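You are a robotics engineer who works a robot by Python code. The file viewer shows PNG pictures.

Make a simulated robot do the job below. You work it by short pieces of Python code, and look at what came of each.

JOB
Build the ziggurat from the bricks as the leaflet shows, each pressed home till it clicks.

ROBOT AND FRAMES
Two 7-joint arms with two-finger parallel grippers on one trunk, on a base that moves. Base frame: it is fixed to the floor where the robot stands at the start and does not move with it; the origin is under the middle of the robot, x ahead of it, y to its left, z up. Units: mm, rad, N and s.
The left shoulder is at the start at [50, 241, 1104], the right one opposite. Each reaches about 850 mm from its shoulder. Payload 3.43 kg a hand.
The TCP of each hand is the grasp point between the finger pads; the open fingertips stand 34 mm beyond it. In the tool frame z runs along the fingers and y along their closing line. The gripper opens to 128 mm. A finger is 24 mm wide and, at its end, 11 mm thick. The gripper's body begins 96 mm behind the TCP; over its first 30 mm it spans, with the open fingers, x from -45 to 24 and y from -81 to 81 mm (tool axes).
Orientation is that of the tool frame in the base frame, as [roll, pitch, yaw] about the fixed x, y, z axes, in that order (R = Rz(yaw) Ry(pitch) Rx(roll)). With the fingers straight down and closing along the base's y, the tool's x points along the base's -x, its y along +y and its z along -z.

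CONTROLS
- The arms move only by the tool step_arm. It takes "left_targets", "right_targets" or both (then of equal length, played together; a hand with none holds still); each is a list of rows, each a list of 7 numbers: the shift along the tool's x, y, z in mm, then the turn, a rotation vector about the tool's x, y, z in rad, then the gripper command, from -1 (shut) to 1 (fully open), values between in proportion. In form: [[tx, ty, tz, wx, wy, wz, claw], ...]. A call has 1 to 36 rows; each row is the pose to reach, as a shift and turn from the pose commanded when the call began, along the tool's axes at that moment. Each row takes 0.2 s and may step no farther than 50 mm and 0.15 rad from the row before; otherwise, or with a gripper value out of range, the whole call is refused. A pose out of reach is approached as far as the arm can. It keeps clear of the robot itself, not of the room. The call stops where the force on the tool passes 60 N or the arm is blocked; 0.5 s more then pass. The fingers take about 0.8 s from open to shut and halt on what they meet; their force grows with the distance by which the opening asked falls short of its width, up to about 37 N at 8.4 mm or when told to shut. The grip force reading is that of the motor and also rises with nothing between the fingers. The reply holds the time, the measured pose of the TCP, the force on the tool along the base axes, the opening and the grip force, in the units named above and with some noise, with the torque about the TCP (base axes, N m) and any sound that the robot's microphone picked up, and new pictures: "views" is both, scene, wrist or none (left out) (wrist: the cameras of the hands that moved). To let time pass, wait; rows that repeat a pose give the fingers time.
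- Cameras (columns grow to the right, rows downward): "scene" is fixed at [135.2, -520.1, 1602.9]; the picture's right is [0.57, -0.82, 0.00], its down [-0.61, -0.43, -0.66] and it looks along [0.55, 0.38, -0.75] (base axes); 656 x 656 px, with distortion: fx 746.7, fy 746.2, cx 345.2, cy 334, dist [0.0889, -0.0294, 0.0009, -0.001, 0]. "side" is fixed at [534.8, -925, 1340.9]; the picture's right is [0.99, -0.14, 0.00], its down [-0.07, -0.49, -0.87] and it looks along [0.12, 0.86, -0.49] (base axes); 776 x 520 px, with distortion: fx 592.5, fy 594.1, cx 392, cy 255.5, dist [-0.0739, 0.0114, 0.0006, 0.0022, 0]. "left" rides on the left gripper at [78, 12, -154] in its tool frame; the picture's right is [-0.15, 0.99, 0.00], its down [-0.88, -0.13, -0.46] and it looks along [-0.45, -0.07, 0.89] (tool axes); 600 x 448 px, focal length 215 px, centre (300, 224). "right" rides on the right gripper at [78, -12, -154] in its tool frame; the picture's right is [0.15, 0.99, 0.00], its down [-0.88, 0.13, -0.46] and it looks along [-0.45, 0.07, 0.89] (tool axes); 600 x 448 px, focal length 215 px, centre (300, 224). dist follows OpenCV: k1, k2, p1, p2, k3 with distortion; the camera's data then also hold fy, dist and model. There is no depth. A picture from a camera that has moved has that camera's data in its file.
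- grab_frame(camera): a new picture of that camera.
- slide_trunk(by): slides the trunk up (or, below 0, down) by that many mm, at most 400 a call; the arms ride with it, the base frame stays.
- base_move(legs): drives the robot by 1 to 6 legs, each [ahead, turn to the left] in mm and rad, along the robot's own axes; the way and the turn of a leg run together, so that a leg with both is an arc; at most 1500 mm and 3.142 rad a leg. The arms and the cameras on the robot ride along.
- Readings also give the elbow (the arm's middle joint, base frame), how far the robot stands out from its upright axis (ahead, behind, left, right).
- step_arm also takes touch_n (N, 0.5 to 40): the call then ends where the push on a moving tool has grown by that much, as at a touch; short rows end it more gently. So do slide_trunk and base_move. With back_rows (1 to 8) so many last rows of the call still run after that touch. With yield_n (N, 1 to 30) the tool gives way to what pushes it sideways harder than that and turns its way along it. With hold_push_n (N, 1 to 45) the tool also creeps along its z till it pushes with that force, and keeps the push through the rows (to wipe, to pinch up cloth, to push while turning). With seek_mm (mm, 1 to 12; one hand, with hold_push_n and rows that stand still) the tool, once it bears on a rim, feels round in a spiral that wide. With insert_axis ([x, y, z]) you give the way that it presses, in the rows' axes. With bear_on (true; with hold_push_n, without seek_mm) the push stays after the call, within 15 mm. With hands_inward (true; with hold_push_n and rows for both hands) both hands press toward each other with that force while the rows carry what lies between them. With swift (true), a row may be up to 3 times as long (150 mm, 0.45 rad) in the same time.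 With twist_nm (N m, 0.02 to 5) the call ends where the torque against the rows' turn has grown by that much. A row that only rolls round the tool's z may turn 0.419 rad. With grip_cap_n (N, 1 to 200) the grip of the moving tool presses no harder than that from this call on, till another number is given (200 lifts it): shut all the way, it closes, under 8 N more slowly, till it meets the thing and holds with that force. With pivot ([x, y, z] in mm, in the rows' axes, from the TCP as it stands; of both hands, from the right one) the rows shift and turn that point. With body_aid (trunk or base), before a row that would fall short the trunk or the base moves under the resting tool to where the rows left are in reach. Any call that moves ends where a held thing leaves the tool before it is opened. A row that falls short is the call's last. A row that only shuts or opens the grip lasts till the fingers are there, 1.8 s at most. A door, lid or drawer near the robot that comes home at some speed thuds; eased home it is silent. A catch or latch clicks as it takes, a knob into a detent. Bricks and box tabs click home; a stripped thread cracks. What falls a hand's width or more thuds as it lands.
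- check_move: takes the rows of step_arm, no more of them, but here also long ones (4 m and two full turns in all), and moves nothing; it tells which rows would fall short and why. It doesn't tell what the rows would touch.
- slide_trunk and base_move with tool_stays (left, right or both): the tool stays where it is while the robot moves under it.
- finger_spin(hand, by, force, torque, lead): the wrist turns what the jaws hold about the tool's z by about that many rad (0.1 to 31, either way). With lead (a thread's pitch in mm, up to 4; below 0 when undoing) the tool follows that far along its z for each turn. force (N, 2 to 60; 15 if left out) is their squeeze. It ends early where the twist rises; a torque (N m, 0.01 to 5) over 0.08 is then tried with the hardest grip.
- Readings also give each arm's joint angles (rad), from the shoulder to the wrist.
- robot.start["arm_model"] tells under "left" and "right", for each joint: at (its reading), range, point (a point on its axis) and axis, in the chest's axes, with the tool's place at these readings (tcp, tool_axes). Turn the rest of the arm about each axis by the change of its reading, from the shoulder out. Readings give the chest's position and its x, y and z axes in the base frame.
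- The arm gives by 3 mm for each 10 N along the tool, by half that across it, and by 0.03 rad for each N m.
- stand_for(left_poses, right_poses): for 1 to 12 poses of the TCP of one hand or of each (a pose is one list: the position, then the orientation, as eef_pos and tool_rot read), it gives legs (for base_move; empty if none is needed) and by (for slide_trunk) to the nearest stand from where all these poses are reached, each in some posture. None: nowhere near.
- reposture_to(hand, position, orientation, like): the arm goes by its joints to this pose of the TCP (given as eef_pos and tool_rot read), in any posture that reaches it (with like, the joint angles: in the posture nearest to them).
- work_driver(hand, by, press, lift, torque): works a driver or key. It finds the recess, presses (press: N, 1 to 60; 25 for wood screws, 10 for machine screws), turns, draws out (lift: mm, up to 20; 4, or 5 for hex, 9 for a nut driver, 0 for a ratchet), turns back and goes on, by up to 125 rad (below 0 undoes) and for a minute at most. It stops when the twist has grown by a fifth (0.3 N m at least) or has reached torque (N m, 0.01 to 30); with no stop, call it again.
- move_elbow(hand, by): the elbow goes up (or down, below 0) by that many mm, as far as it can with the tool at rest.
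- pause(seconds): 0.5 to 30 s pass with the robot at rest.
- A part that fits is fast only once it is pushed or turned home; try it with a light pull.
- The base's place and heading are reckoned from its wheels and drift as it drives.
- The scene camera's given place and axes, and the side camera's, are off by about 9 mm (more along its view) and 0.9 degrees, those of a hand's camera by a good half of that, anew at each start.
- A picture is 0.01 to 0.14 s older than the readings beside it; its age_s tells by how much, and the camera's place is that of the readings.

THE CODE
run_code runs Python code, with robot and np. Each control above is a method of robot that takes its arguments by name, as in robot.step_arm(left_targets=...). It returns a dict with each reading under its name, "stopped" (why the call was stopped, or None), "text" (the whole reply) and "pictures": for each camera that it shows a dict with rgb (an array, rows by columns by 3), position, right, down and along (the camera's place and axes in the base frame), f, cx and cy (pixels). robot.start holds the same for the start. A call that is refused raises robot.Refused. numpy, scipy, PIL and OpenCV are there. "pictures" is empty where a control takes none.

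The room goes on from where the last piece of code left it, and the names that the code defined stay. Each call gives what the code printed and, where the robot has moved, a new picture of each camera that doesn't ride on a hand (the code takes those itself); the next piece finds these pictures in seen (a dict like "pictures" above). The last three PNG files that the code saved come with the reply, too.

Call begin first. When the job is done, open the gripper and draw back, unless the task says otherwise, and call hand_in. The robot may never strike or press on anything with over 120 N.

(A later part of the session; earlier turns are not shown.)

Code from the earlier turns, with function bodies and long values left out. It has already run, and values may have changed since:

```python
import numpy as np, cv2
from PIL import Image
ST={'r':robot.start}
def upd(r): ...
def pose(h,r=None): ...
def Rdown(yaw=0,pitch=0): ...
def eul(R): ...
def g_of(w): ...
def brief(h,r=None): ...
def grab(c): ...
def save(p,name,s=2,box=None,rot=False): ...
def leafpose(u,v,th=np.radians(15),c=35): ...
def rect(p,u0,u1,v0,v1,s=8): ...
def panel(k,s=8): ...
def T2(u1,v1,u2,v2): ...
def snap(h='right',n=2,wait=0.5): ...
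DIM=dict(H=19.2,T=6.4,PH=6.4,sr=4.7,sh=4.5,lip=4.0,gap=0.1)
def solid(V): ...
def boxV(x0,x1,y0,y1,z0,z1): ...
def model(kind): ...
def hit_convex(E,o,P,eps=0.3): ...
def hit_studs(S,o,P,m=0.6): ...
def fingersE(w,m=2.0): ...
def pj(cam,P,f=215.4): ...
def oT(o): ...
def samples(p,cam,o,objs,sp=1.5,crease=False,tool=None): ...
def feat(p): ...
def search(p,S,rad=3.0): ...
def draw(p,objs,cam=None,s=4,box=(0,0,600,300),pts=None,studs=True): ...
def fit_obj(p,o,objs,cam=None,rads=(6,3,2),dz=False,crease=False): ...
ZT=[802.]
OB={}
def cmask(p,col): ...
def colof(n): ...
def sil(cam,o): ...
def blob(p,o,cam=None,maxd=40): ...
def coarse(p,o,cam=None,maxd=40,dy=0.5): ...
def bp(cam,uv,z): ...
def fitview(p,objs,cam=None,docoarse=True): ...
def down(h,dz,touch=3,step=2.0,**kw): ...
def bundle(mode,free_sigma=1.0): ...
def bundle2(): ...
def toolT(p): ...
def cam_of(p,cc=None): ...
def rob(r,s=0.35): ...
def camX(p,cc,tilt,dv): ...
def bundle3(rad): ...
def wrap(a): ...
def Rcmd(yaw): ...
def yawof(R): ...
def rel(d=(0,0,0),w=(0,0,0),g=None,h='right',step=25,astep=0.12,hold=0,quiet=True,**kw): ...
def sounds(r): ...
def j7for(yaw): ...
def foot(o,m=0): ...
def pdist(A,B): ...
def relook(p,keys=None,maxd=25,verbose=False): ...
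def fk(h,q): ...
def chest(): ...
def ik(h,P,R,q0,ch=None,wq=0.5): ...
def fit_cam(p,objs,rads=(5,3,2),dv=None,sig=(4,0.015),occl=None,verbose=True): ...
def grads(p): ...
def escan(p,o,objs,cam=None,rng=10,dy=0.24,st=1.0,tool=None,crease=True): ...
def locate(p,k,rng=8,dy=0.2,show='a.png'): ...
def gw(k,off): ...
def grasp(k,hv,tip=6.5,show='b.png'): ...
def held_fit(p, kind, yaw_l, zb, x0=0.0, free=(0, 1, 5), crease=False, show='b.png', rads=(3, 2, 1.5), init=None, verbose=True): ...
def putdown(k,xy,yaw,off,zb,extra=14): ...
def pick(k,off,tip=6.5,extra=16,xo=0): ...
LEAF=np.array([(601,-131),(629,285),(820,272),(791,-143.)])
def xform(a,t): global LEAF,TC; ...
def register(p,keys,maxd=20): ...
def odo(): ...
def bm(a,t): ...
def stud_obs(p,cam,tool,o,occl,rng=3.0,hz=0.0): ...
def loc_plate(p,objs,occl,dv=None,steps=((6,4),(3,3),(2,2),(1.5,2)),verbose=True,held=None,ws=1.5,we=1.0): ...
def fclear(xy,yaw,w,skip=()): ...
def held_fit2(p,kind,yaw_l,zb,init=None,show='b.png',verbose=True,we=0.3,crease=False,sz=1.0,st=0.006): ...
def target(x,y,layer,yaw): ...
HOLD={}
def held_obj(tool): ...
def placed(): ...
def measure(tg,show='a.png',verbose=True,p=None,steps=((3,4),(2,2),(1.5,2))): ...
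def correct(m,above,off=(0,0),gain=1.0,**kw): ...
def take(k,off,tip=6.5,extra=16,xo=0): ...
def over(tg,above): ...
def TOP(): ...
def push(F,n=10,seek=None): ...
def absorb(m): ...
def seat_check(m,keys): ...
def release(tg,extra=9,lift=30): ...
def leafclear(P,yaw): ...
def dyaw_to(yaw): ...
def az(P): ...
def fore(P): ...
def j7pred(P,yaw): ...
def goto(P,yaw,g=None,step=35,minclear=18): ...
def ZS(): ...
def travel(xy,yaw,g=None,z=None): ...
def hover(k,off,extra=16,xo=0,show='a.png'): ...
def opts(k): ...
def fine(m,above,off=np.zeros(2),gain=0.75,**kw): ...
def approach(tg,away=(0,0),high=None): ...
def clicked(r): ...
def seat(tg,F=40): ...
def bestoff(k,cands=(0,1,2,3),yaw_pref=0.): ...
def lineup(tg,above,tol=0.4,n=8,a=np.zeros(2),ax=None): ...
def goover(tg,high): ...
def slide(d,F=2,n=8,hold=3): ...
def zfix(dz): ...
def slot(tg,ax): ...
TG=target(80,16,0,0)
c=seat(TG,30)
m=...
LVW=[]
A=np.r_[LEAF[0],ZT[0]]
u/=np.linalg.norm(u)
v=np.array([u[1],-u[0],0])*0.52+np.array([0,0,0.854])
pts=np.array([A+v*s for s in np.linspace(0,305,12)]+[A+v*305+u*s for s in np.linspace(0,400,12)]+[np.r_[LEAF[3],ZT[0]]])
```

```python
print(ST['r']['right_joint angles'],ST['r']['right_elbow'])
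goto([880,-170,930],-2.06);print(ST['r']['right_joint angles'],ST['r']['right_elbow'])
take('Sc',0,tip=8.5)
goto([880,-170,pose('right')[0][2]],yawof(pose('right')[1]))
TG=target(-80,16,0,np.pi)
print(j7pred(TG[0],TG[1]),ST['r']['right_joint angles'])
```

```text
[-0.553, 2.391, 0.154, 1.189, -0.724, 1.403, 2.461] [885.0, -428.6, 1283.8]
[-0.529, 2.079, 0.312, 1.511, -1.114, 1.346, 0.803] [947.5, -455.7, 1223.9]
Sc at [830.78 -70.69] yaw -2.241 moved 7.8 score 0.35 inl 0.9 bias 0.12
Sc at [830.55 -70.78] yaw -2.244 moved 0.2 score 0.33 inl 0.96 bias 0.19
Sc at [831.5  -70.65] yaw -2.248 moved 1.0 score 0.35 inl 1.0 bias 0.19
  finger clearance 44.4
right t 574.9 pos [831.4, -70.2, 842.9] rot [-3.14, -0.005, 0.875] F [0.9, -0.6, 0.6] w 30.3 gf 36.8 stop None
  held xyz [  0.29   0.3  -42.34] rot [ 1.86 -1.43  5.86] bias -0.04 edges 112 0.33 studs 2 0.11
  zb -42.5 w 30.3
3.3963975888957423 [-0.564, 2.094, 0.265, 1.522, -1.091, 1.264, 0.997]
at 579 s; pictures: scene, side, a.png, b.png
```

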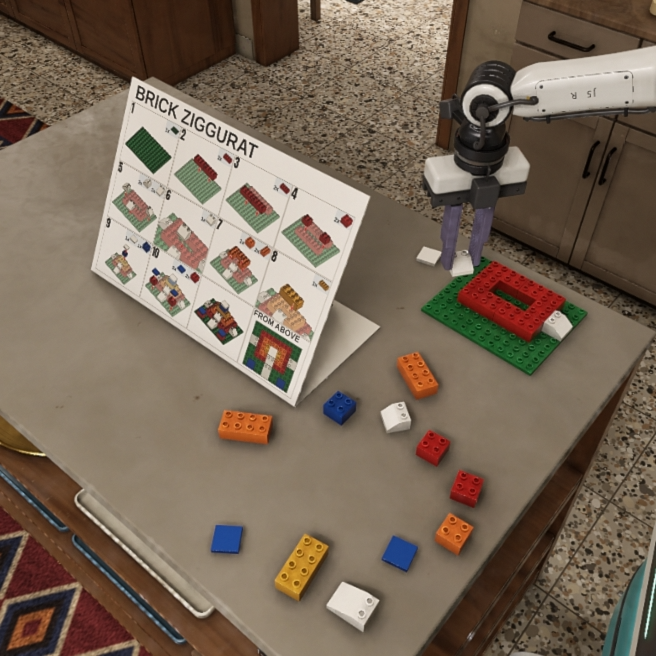

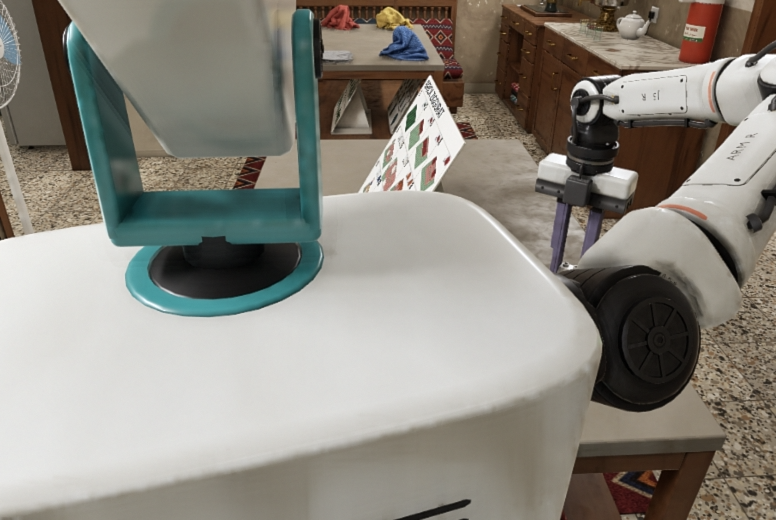

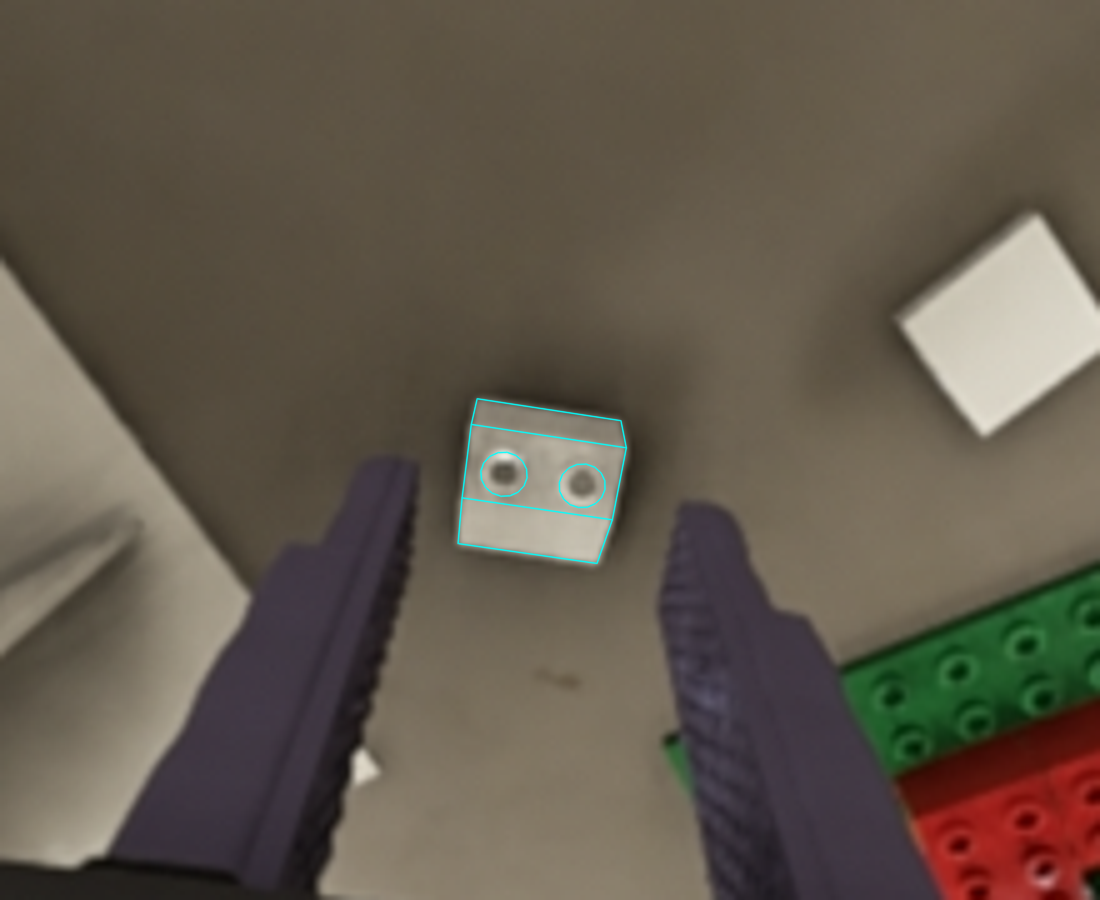

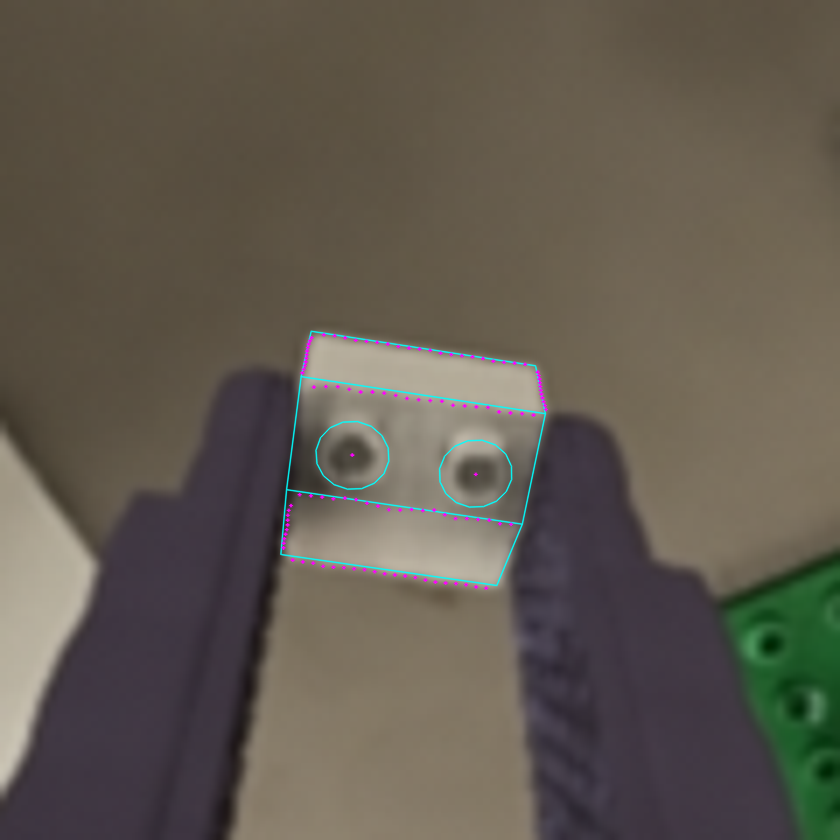

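```python
def fixposture(yaw=-1.0):
    P=[900,-230,990]
    goto([*pose('right')[0][:2],max(960,pose('right')[0][2])],yawof(pose('right')[1]));goto(P,yaw)
    j7=ST['r']['right_joint angles'][6]
    q,e,el=ik('right',P,Rdown(yaw),np.array([2.1,1.35,-1.85,1.7,-1.5,1.85,j7+0.2]),wq=0.5);print(ST['r']['right_joint angles'],q,e,el)
    r=upd(robot.reposture_to(hand='right',position=P,orientation=eul(Rdown(yaw)),like=list(map(float,q))))
    brief('right');sounds(r);print(r['right_joint angles'],r['right_elbow'])
fixposture()
p=snap();held_fit2(p,'s2',0,HOLD['zb'],init=HOLD['x'],crease=True,show=None)
print(j7pred(TG[0],TG[1]))
```

```text
[-0.11, 1.836, 0.272, 1.679, -1.292, 1.698, -0.185] [ 2.15  1.46 -1.81  1.67 -1.47  1.91 -0.14] 0.00031514072333313427 [ 998.83 -495.43 1124.77]
right t 587.4 pos [900.6, -229.7, 991.4] rot [3.139, 0.002, 2.137] F [-0.1, 0.3, 1.2] w 30.3 gf 37.0 stop None
[1.656, 1.471, -1.293, 1.682, -1.522, 1.929, -0.138] [996.7, -491.4, 1122.9]
  held xyz [  0.46   0.32 -42.97] rot [ 0.13 -1.07 10.67] bias 0.21 edges 100 0.24 studs 2 0.1
-2.7692214305219274
at 588 s; pictures: scene, side
```

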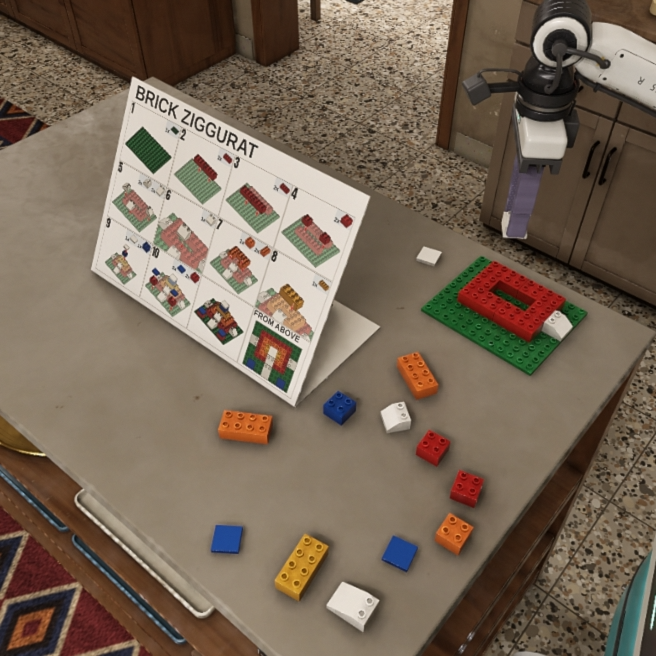

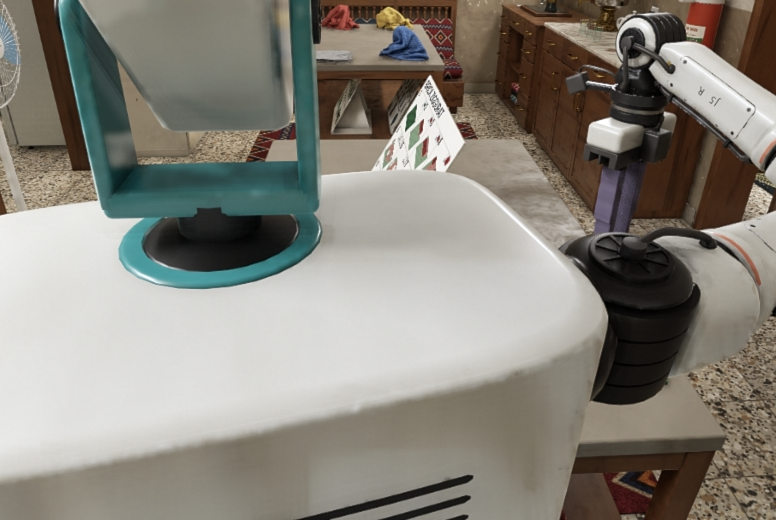

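```python
goto([900,-200,915],0.3)
m=approach(TG,away=(-1,0));print(ST['r']['right_joint angles'])
c=seat(TG,30);print('click',c)
if c: m=release(TG)
```

```text
err [  1.17  -3.49 -51.96] rot [-0.81 -3.81 -0.97] | dv [ 0.93  2.56 -0.6 ] [ 2.94 -1.35  0.18] studs 79 0.06 F [-0.05, 0.22, 0.14]
  err [ -1.56  -1.76 -31.02] rot [-1.07 -3.99  0.12] | dv [-0.04  1.92 -0.34] [ 3.2  -1.18 -0.9 ] studs 75 0.06 F [0.04, 0.32, 0.48]
  err [ -0.13  -1.96 -30.15] rot [-1.63 -3.58 -0.48] | dv [-0.99  2.09  0.19] [ 3.77 -1.59 -0.3 ] studs 75 0.07 F [-0.16, 0.12, -0.06]
  err [ 0.62 -1.23 -7.04] rot [-0.87 -3.65 -0.43] | dv [-1.43  1.79  0.88] [ 3.   -1.52 -0.35] studs 73 0.06 F [-0.1, -0.18, 0.11]
  err [-0.07 -0.49 -5.62] rot [-1.69 -4.57 -0.14] | dv [-1.01  2.12  0.26] [ 3.83 -0.6  -0.65] studs 73 0.07 F [0.41, -0.01, -0.01]
[1.309, 1.354, -1.333, 1.445, -1.621, 1.548, -2.777]
right t 601.1 pos [915.5, -168.8, 853.9] rot [3.141, -0.003, -1.642] F [0.3, -1.1, 6.1] w 30.3 gf 37.2 stop None
  err [ 0.05 -0.61 -4.  ] rot [-0.84 -1.88  0.22] | dv [-0.84  1.78 -0.26] [ 2.97 -3.29  2.  ] studs 72 0.07 F [0.31, -0.62, 6.09]
right t 604.3 pos [915.4, -168.7, 853.7] rot [-3.139, 0.0, -1.646] F [2.0, -5.4, 30.2] w 30.3 gf 37.5 stop None
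  err [ 0.02 -0.74 -3.81] rot [-4.61 -0.12  3.77] | dv [-0.78  1.65 -0.25] [ 4.05 -0.66 -0.56] studs 73 0.07 F [2.22, -4.18, 29.06]
click False
at 605 s; pictures: scene, side, a.png
```

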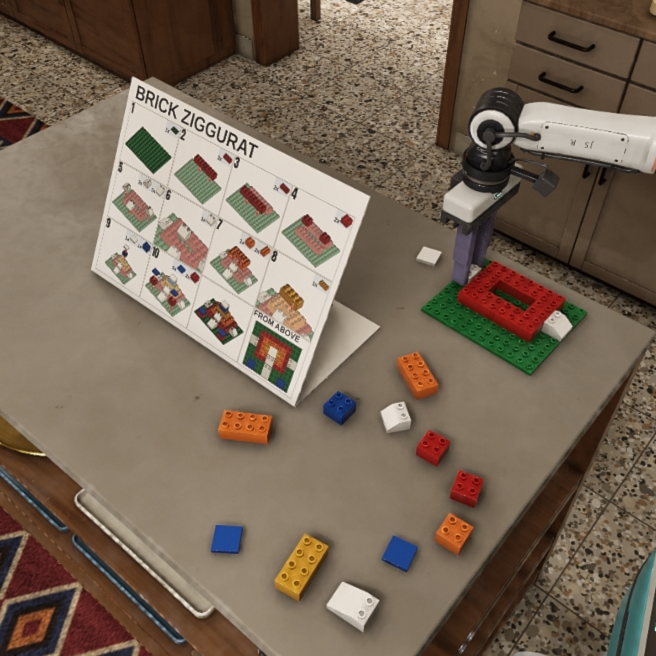

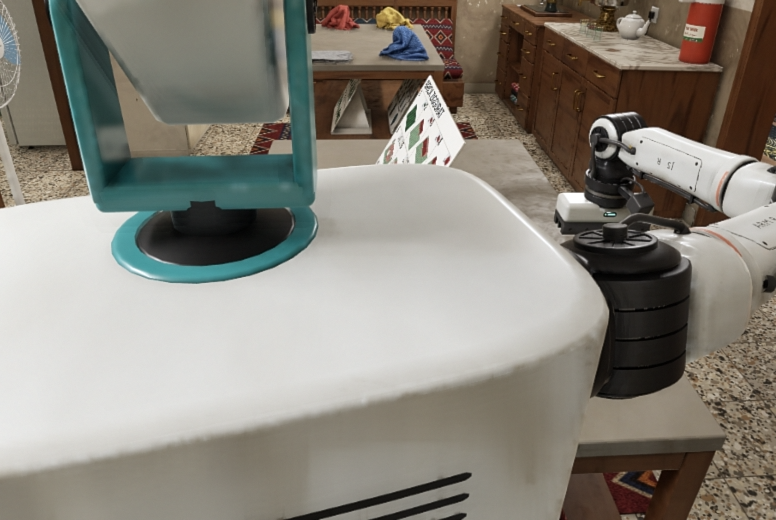

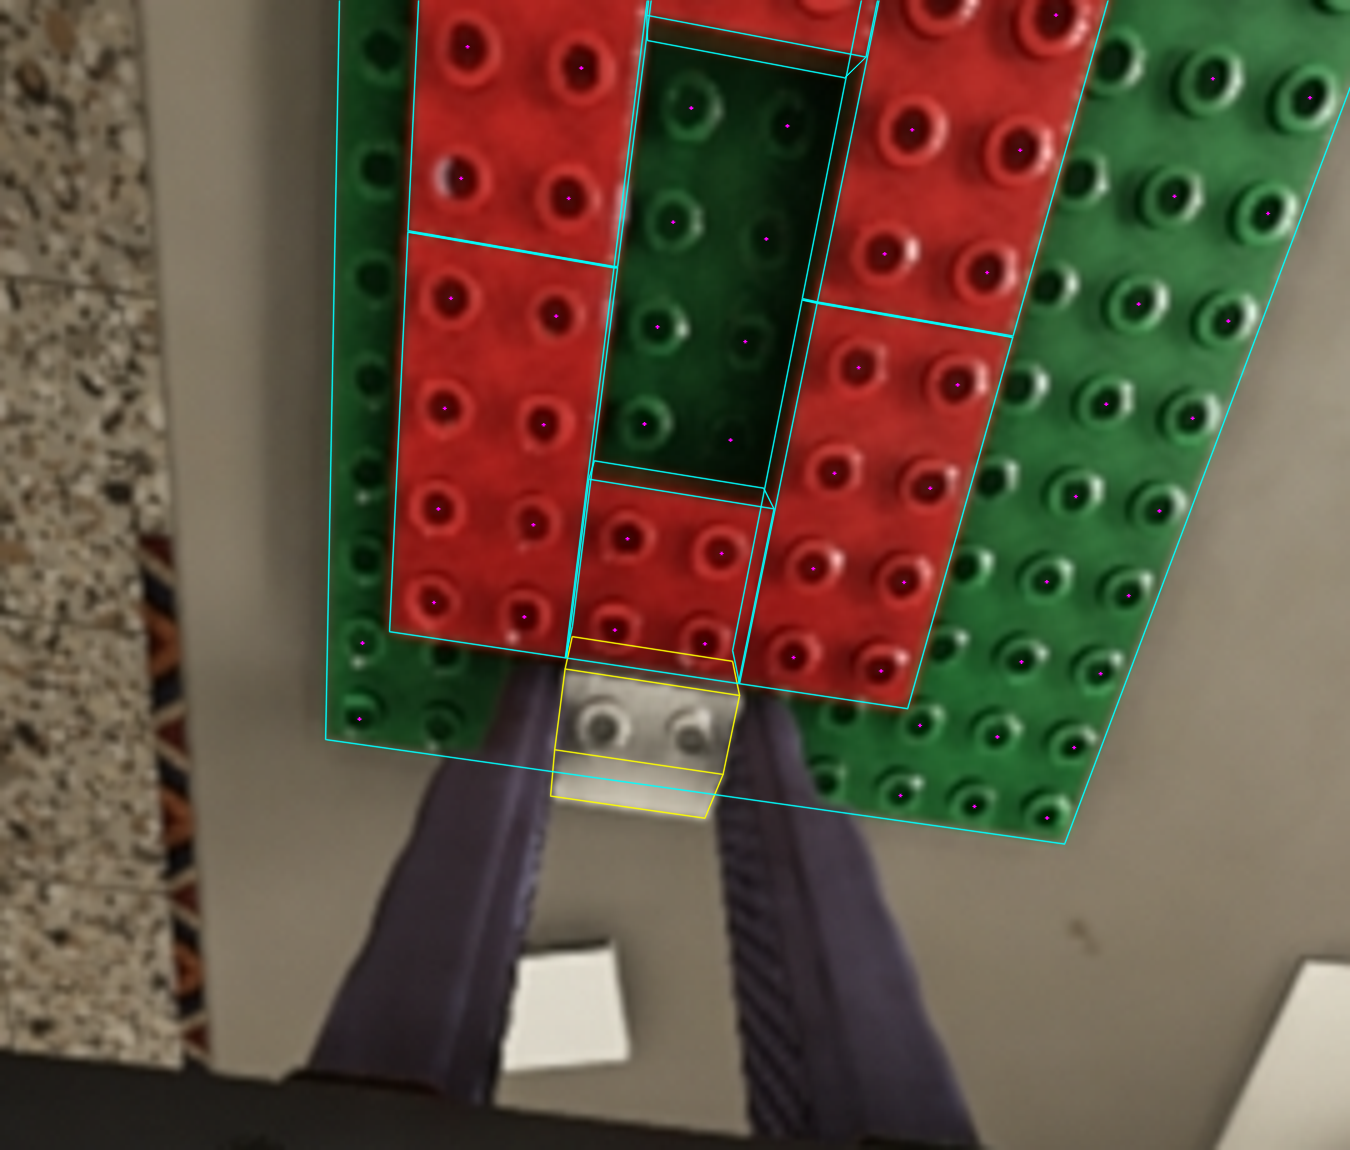

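```python
push(2,8);m=measure(TG,show=None)
slide(np.array([0,-1.2]),F=2);m=measure(TG,show=None)
push(6,8);m=measure(TG)
```

```text
right t 606.6 pos [915.6, -168.4, 853.7] rot [3.139, -0.001, -1.643] F [0.7, 0.9, 1.4] w 30.3 gf 37.4 stop None
  err [-0.1  -0.81 -3.86] rot [-2.36 -3.63  0.32] | dv [-0.71  1.61 -0.2 ] [ 2.43 -2.39 -0.1 ] studs 73 0.07 F [0.04, 0.18, 1.81]
right t 609.5 pos [915.2, -170.0, 853.2] rot [3.14, -0.002, -1.644] F [0.8, -0.6, 2.8] w 30.3 gf 36.6 stop None
  err [-0.51  0.07 -3.33] rot [-1.72 -3.15  2.28] | dv [ 0.07  2.36 -0.22] [ 2.86 -1.95 -1.07] studs 73 0.08 F [-0.26, 0.42, 2.15]
right t 611.8 pos [915.2, -170.0, 852.8] rot [3.14, 0.0, -1.644] F [0.1, -1.6, 6.6] w 30.3 gf 37.1 stop None
  err [-0.48  0.06 -2.88] rot [-3.22 -3.05  2.81] | dv [ 0.14  2.3  -0.28] [ 2.35 -1.9  -1.6 ] studs 73 0.08 F [0.44, -0.69, 6.13]
at 612 s; pictures: scene, side, a.png
```

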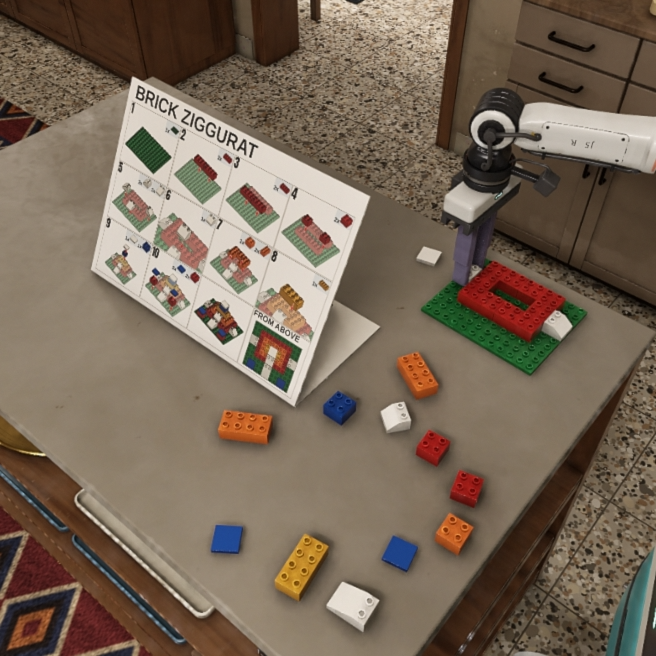

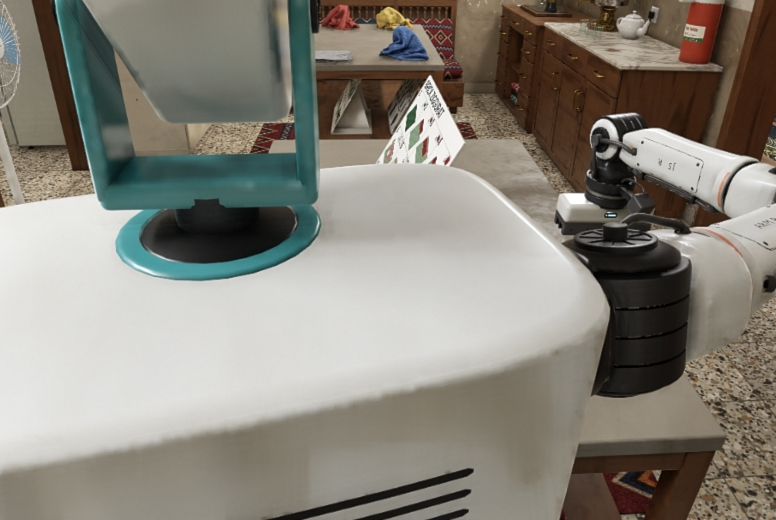

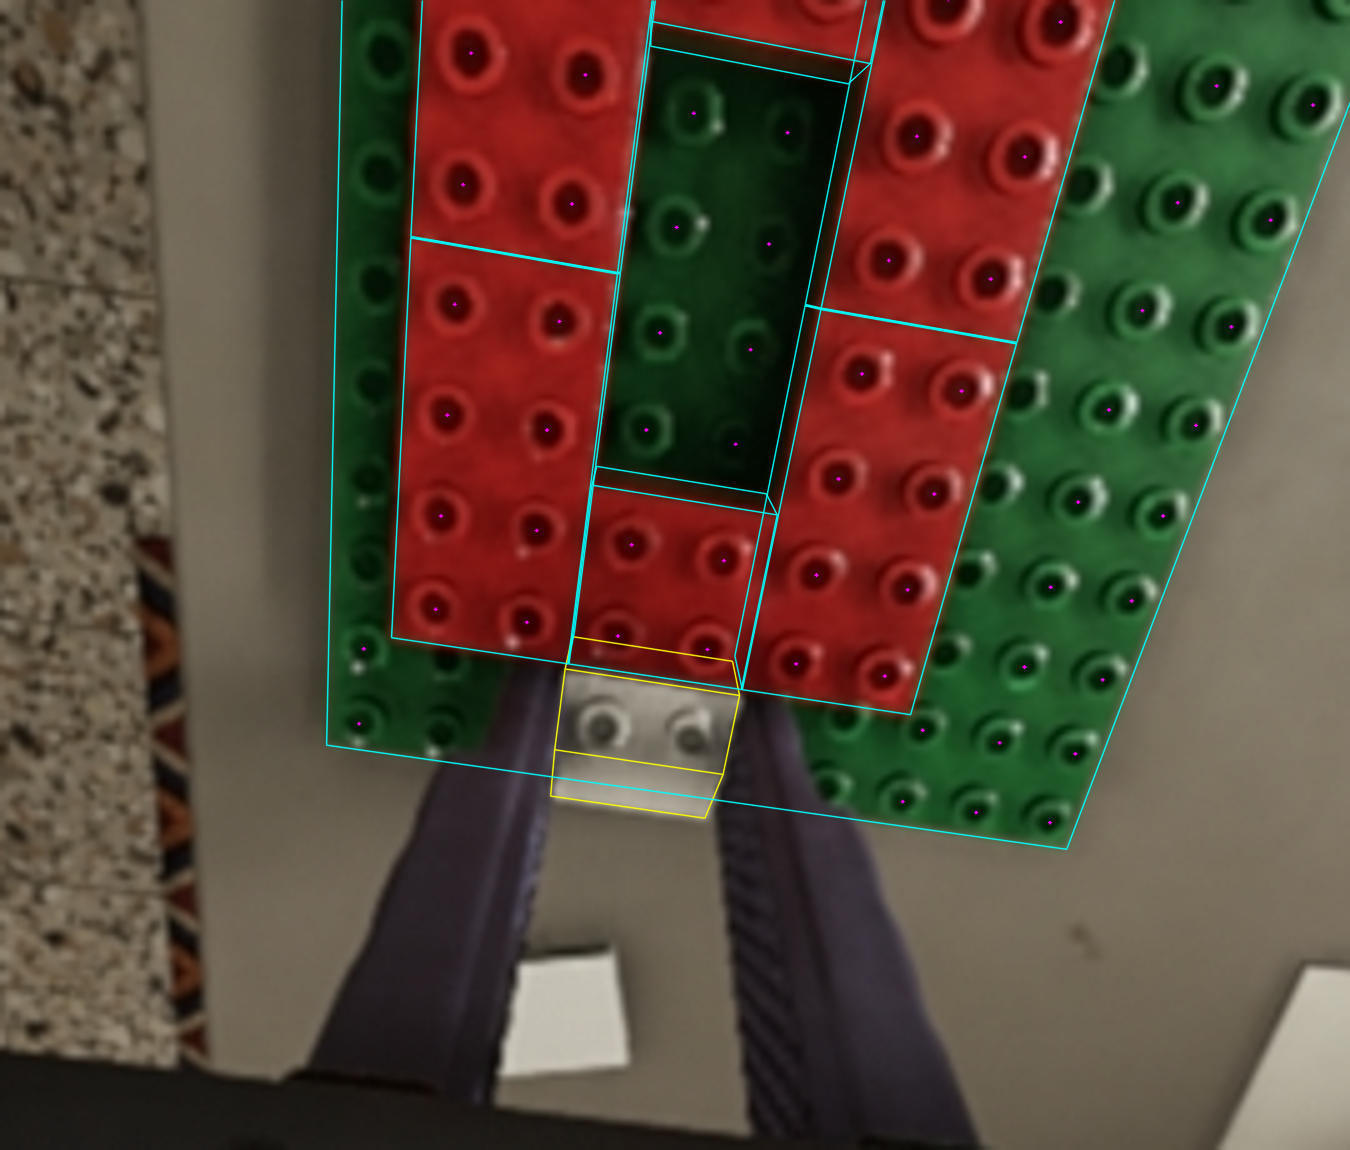

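```python
r=push(30,12);c=clicked(r);m=measure(TG);print('click',c)
if c: m=release(TG)
```

```text
right t 614.9 pos [915.9, -169.9, 849.3] rot [-3.14, 0.007, -1.646] F [2.7, -4.2, 30.0] w 30.3 gf 37.3 stop None
  >> heard: click
  err [-0.43  0.07  0.32] rot [-9.29 -0.76  3.67] | dv [-0.81  1.94  0.02] [ 1.68 -0.5  -0.45] studs 73 0.06 F [1.85, -3.94, 29.87]
click True
right t 617.2 pos [915.9, -169.7, 849.4] rot [-3.141, 0.002, -1.644] F [-0.9, -1.5, 1.7] w 30.3 gf 37.2 stop None
  seat Sc studs 2 shift [-0.   0.2] max 0.29 as height 0.57
  plate dv [-0.67  2.68  0.46] [ 3.57 -1.2  -2.4 ]
at 620 s; pictures: scene, side, a.png
```

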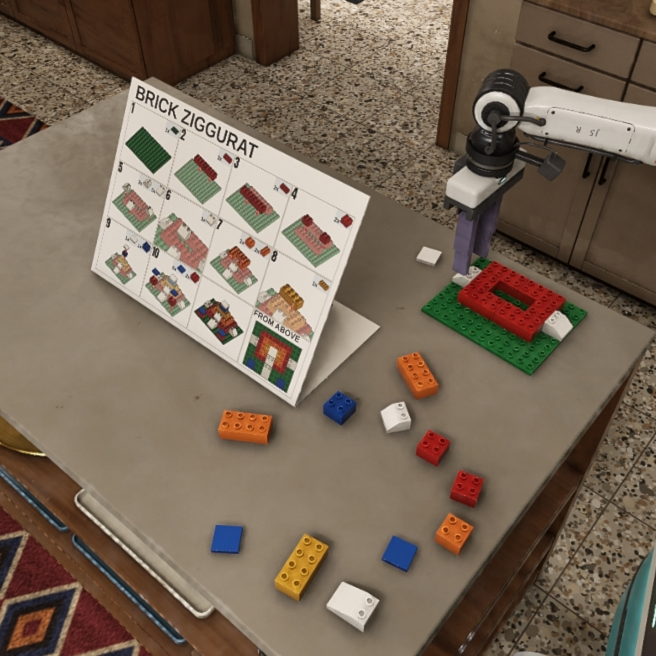

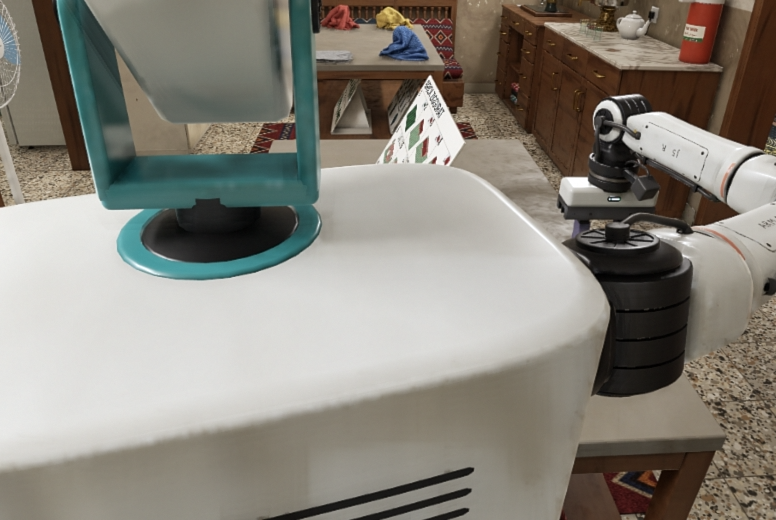

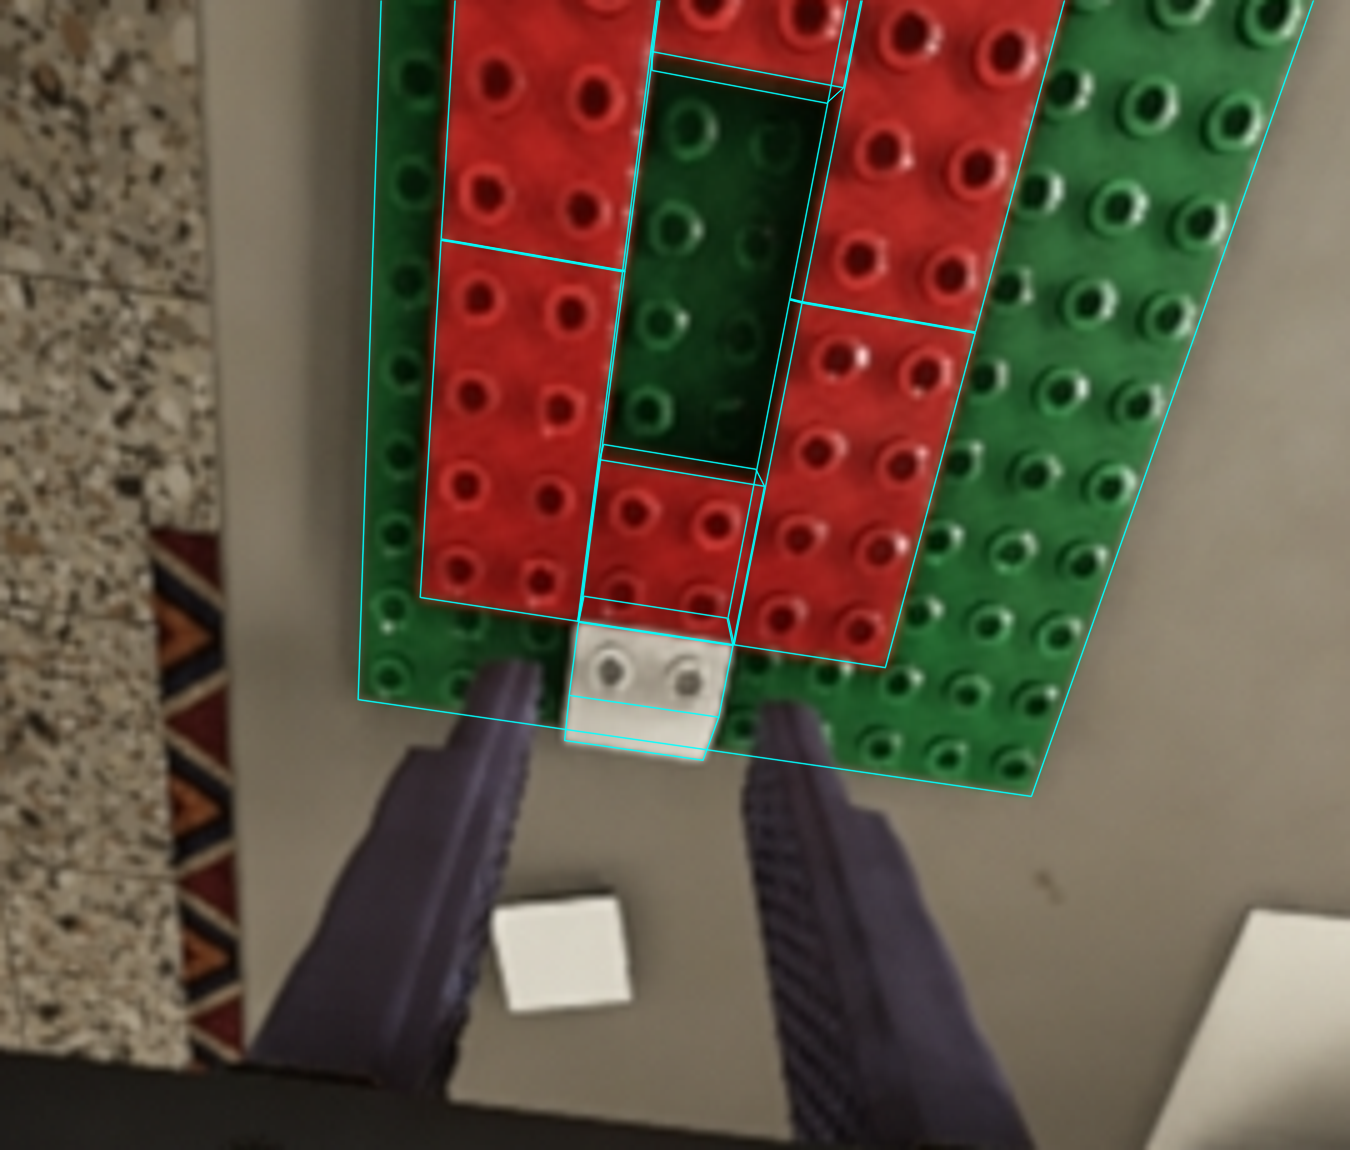

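```python
def seat(tg,F=40):
    r=push(5,8);m=measure(tg,show=None)
    for i in range(4):
        if clicked(r): return True
        e=m['d'][:2]
        if m['d'][2]<-6 or np.linalg.norm(e)>2.5: raise RuntimeError('not engaged')
        if np.linalg.norm(e)>0.5 or i>0:
            push(2,6);slide(e*1.3 if i==0 else e+0.6*e/np.linalg.norm(e),F=2);r=push(5,6);m=measure(tg,show=None)
            if clicked(r): return True
        r=push(F,12);m=measure(tg)
    return clicked(r)
take('S3',0,tip=8.5)
TG=target(0,-56,0,-np.pi/2)
m=approach(TG,away=(0,-1));print(ST['r']['right_joint angles'])
c=seat(TG,38);print('click',c)
if c: m=release(TG)
```

```text
S3 at [ 393.78 -331.86] yaw 1.643 moved 1.0 score 0.31 inl 0.83 bias 0.3
S3 at [ 392.46 -332.06] yaw 1.644 moved 1.3 score 0.3 inl 0.85 bias 0.15
  finger clearance 27.2
right t 630.3 pos [391.9, -332.8, 843.5] rot [-3.14, 0.003, -1.505] F [-0.1, -0.3, -0.7] w 30.4 gf 36.5 stop None
  held xyz [  0.28   0.85 -43.37] rot [ 0.5  -1.82  4.46] bias 0.15 edges 118 0.21 studs 2 0.07
  zb -43.1 w 30.4
  err [  3.67   1.18 -51.19] rot [-3.92  2.22 -1.97] | dv [ 0.33 -3.43  0.66] [ 2.92  0.49 -0.22] studs 83 0.07 F [-0.09, -0.24, -0.1]
  err [  2.74  -1.51 -30.65] rot [ 2.16 -5.61 -2.07] | dv [-0.4  -0.88 -0.09] [2.75 3.91 1.88] studs 81 0.09 F [-0.02, 0.05, 0.04]
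  err [  2.32   0.04 -30.04] rot [ 1.91 -4.44 -2.04] | dv [-0.02 -2.44  0.9 ] [3.   2.74 1.86] studs 81 0.06 F [0.18, -0.08, -0.2]
  err [ 0.94 -0.04 -6.15] rot [ 1.99 -4.84 -2.33] | dv [ 0.07 -1.55 -0.59] [2.92 3.14 2.14] studs 79 0.07 F [0.34, 0.25, -0.08]
  err [ 0.94 -0.07 -6.23] rot [ 1.61 -4.99 -2.15] | dv [ 0.08 -1.54 -0.6 ] [3.29 3.29 1.96] studs 79 0.07 F [0.65, -0.03, -0.15]
  err [ 0.94 -0.07 -6.23] rot [ 1.69 -5.   -2.15] | dv [ 0.08 -1.54 -0.61] [3.21 3.3  1.97] studs 79 0.07 F [-0.2, 0.29, -0.05]
  err [ 0.11 -0.03 -6.28] rot [ 1.51 -6.04 -0.86] | dv [0.16 0.22 0.05] [3.26 2.34 0.67] studs 79 0.07 F [-0.07, 0.19, -0.34]
[1.319, 1.485, -1.351, 1.908, -1.597, 1.552, 2.265]
right t 652.2 pos [838.0, -244.3, 852.7] rot [3.14, -0.002, -0.069] F [0.2, -0.4, 4.8] w 30.4 gf 36.7 stop None
  err [ 0.47  0.21 -2.71] rot [ 0.81 -4.86  0.11] | dv [ 0.15 -0.26  0.68] [2.11 3.29 0.7 ] studs 79 0.07 F [0.77, -0.87, 5.05]
right t 654.1 pos [838.1, -244.3, 852.7] rot [3.138, -0.002, -0.069] F [0.1, 0.0, 2.5] w 30.4 gf 36.9 stop None
right t 656.5 pos [839.1, -241.9, 852.6] rot [3.138, -0.002, -0.068] F [1.0, -0.8, 2.5] w 30.4 gf 37.5 stop None
right t 657.9 pos [839.1, -241.9, 852.6] rot [3.14, -0.002, -0.068] F [-0.5, -1.0, 4.2] w 30.4 gf 37.2 stop None
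  err [ 0.47  0.23 -2.74] rot [ 0.73 -5.25  2.  ] | dv [-0.93 -2.68  0.8 ] [ 2.18  3.68 -2.19] studs 79 0.06 F [0.41, -0.6, 4.68]
right t 661.0 pos [839.3, -242.4, 849.5] rot [-3.136, 0.0, -0.068] F [3.0, -5.2, 37.5] w 30.4 gf 37.1 stop None
  >> heard: click
  err [0.45 0.17 0.74] rot [-7.5  -3.62  3.26] | dv [-1.18 -2.58  0.43] [ 3.1   0.56 -3.45] studs 79 0.07 F [3.17, -6.14, 38.72]
click True
right t 663.5 pos [839.7, -242.4, 849.6] rot [-3.141, -0.001, -0.065] F [-0.5, 0.4, 1.7] w 30.4 gf 37.0 stop None
  seat S3 studs 2 shift [-0.07  0.06] max 0.18 as height 0.23
  plate dv [-1.53 -0.97 -0.07] [ 0.63 -0.05 -3.93]
at 667 s; pictures: scene, side, b.png, a.png
```

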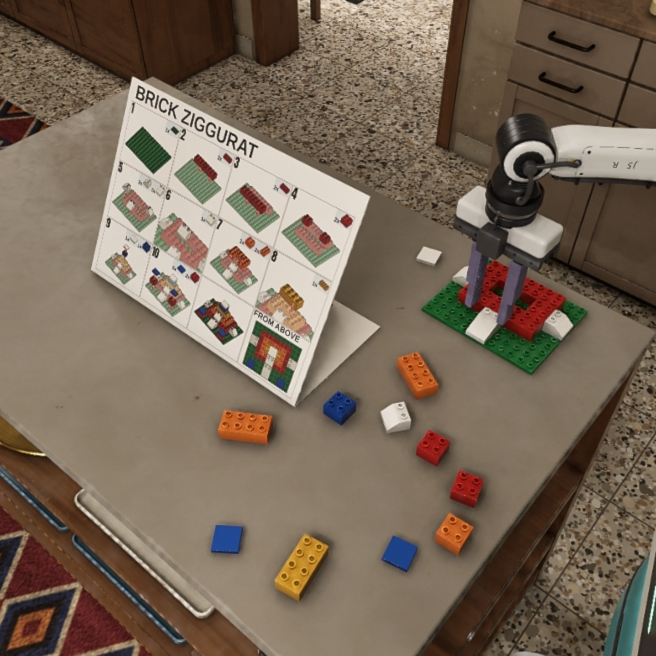

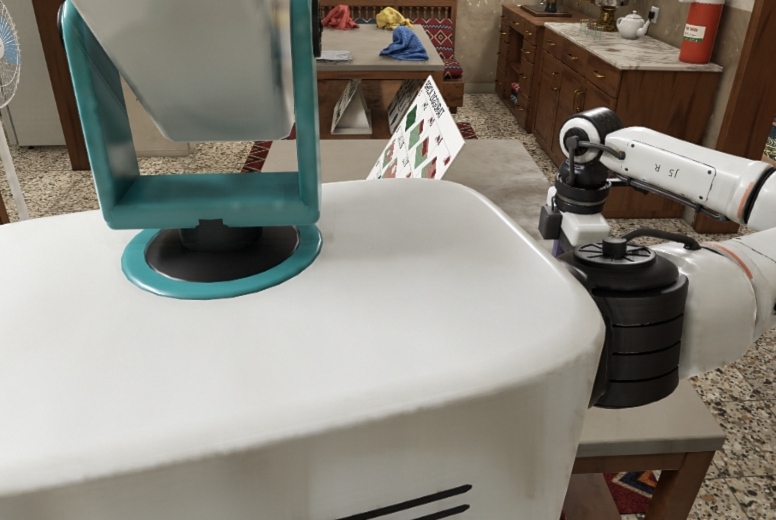

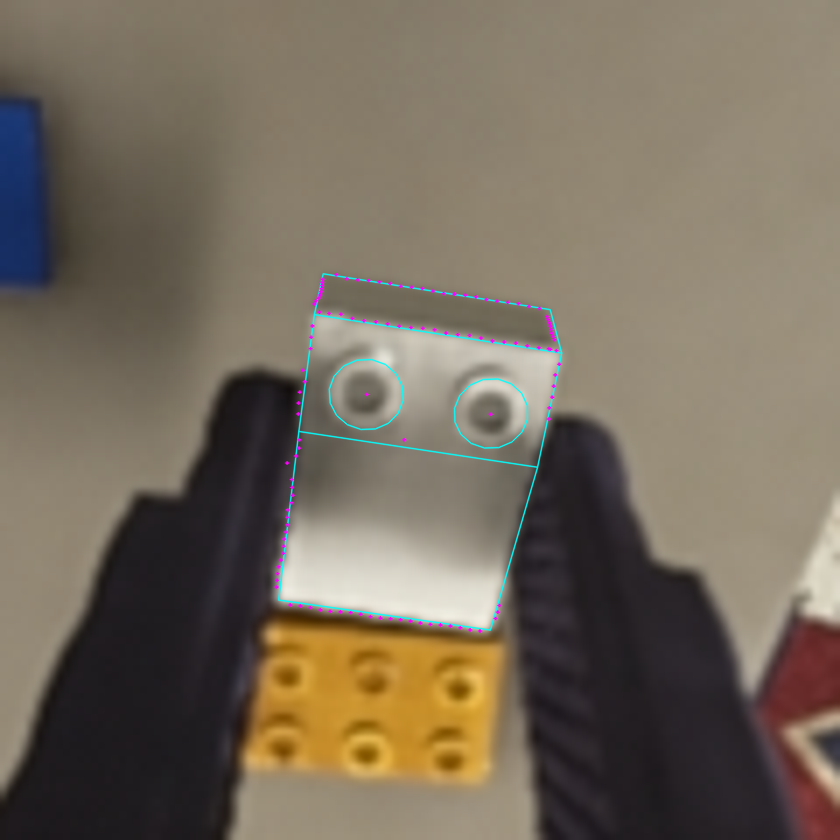

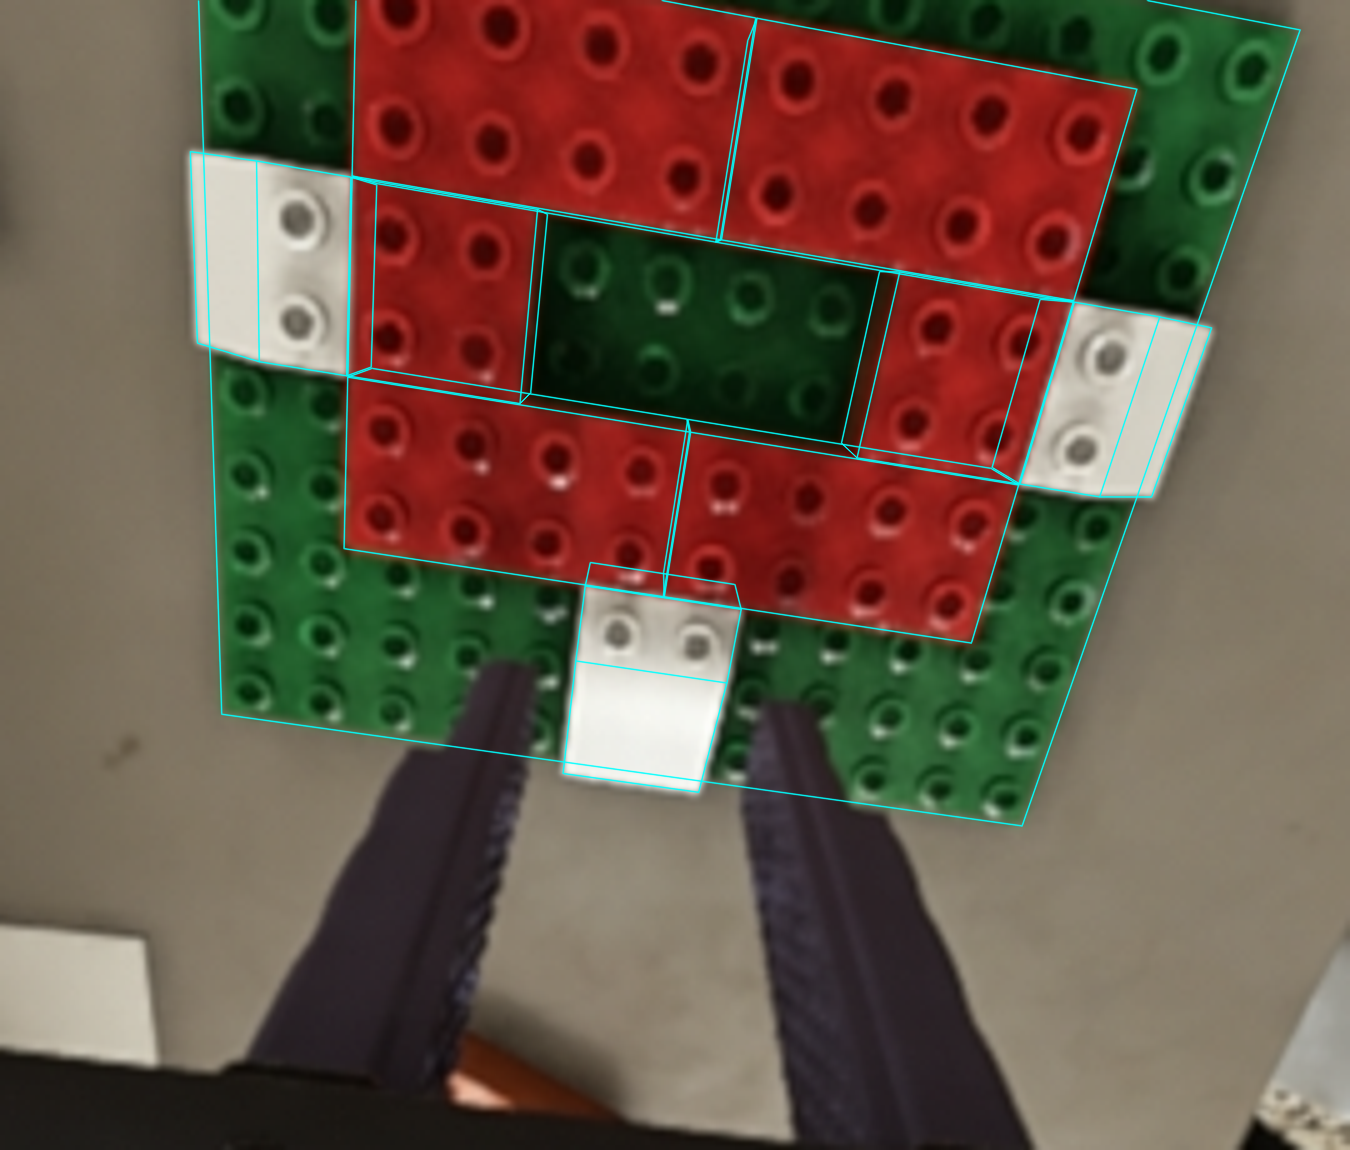

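```python
rel([0,0,ZS()-pose('right')[0][2]])
goto([820,-290,ZS()],-0.7)
take('Sb',np.pi,tip=8.5)
TG=target(0,-16,1,-np.pi/2)
goto([700,-290,pose('right')[0][2]+10],-0.5)
m=approach(TG);m=measure(TG,p=m['p'])
```

```text
Sb at [ 627.85 -228.37] yaw 2.46 moved 3.7 score 0.39 inl 0.83 bias 0.17
Sb at [ 626.69 -229.36] yaw 2.458 moved 1.5 score 0.37 inl 0.83 bias 0.11
  finger clearance 13.2
right t 679.5 pos [625.1, -229.6, 842.0] rot [3.141, -0.001, 2.446] F [0.5, -0.1, -1.0] w 30.3 gf 36.9 stop None
  held xyz [  1.9    0.62 -41.9 ] rot [1.05 0.75 5.65] bias -0.13 edges 77 0.55 studs 2 0.1
  zb -41.6 w 30.3
  err [ -4.65   2.33 -30.  ] rot [ 0.25 -5.57  1.83] | dv [ 1.23 -1.08  0.01] [-0.01  2.24  1.33] studs 52 0.07 F [-0.02, 0.08, 0.1]
  err [ -0.44  -0.04 -13.82] rot [-4.09  4.13  1.19] | dv [ 1.21 -2.3  -0.19] [-2.51 -1.99  2.95] studs 50 0.08 F [-0.05, 0.08, -0.57]
  err [ 0.78 -1.16 -6.67] rot [-3.01  2.21  1.42] | dv [ 0.98 -1.63 -0.04] [-3.59 -0.06  2.73] studs 48 0.08 F [-0.25, 0.28, -0.13]
  err [ 0.71 -1.18 -6.72] rot [-3.66  3.6   1.54] | dv [ 0.89 -1.64  0.01] [-2.94 -1.46  2.6 ] studs 48 0.09 F [0.31, 0.08, 0.48]
  err [-0.21  0.04 -5.11] rot [-3.06  4.77  1.39] | dv [ 0.86 -0.83  0.29] [-3.54 -2.62  2.74] studs 49 0.1 F [-0.76, -0.05, -0.34]
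  err [-0.21  0.04 -5.11] rot [-3.06  4.77  1.39] | dv [ 0.86 -0.83  0.29] [-3.54 -2.63  2.75] studs 49 0.1 F [-0.76, -0.05, -0.34]
at 690 s; pictures: scene, side, b.png, a.png
```

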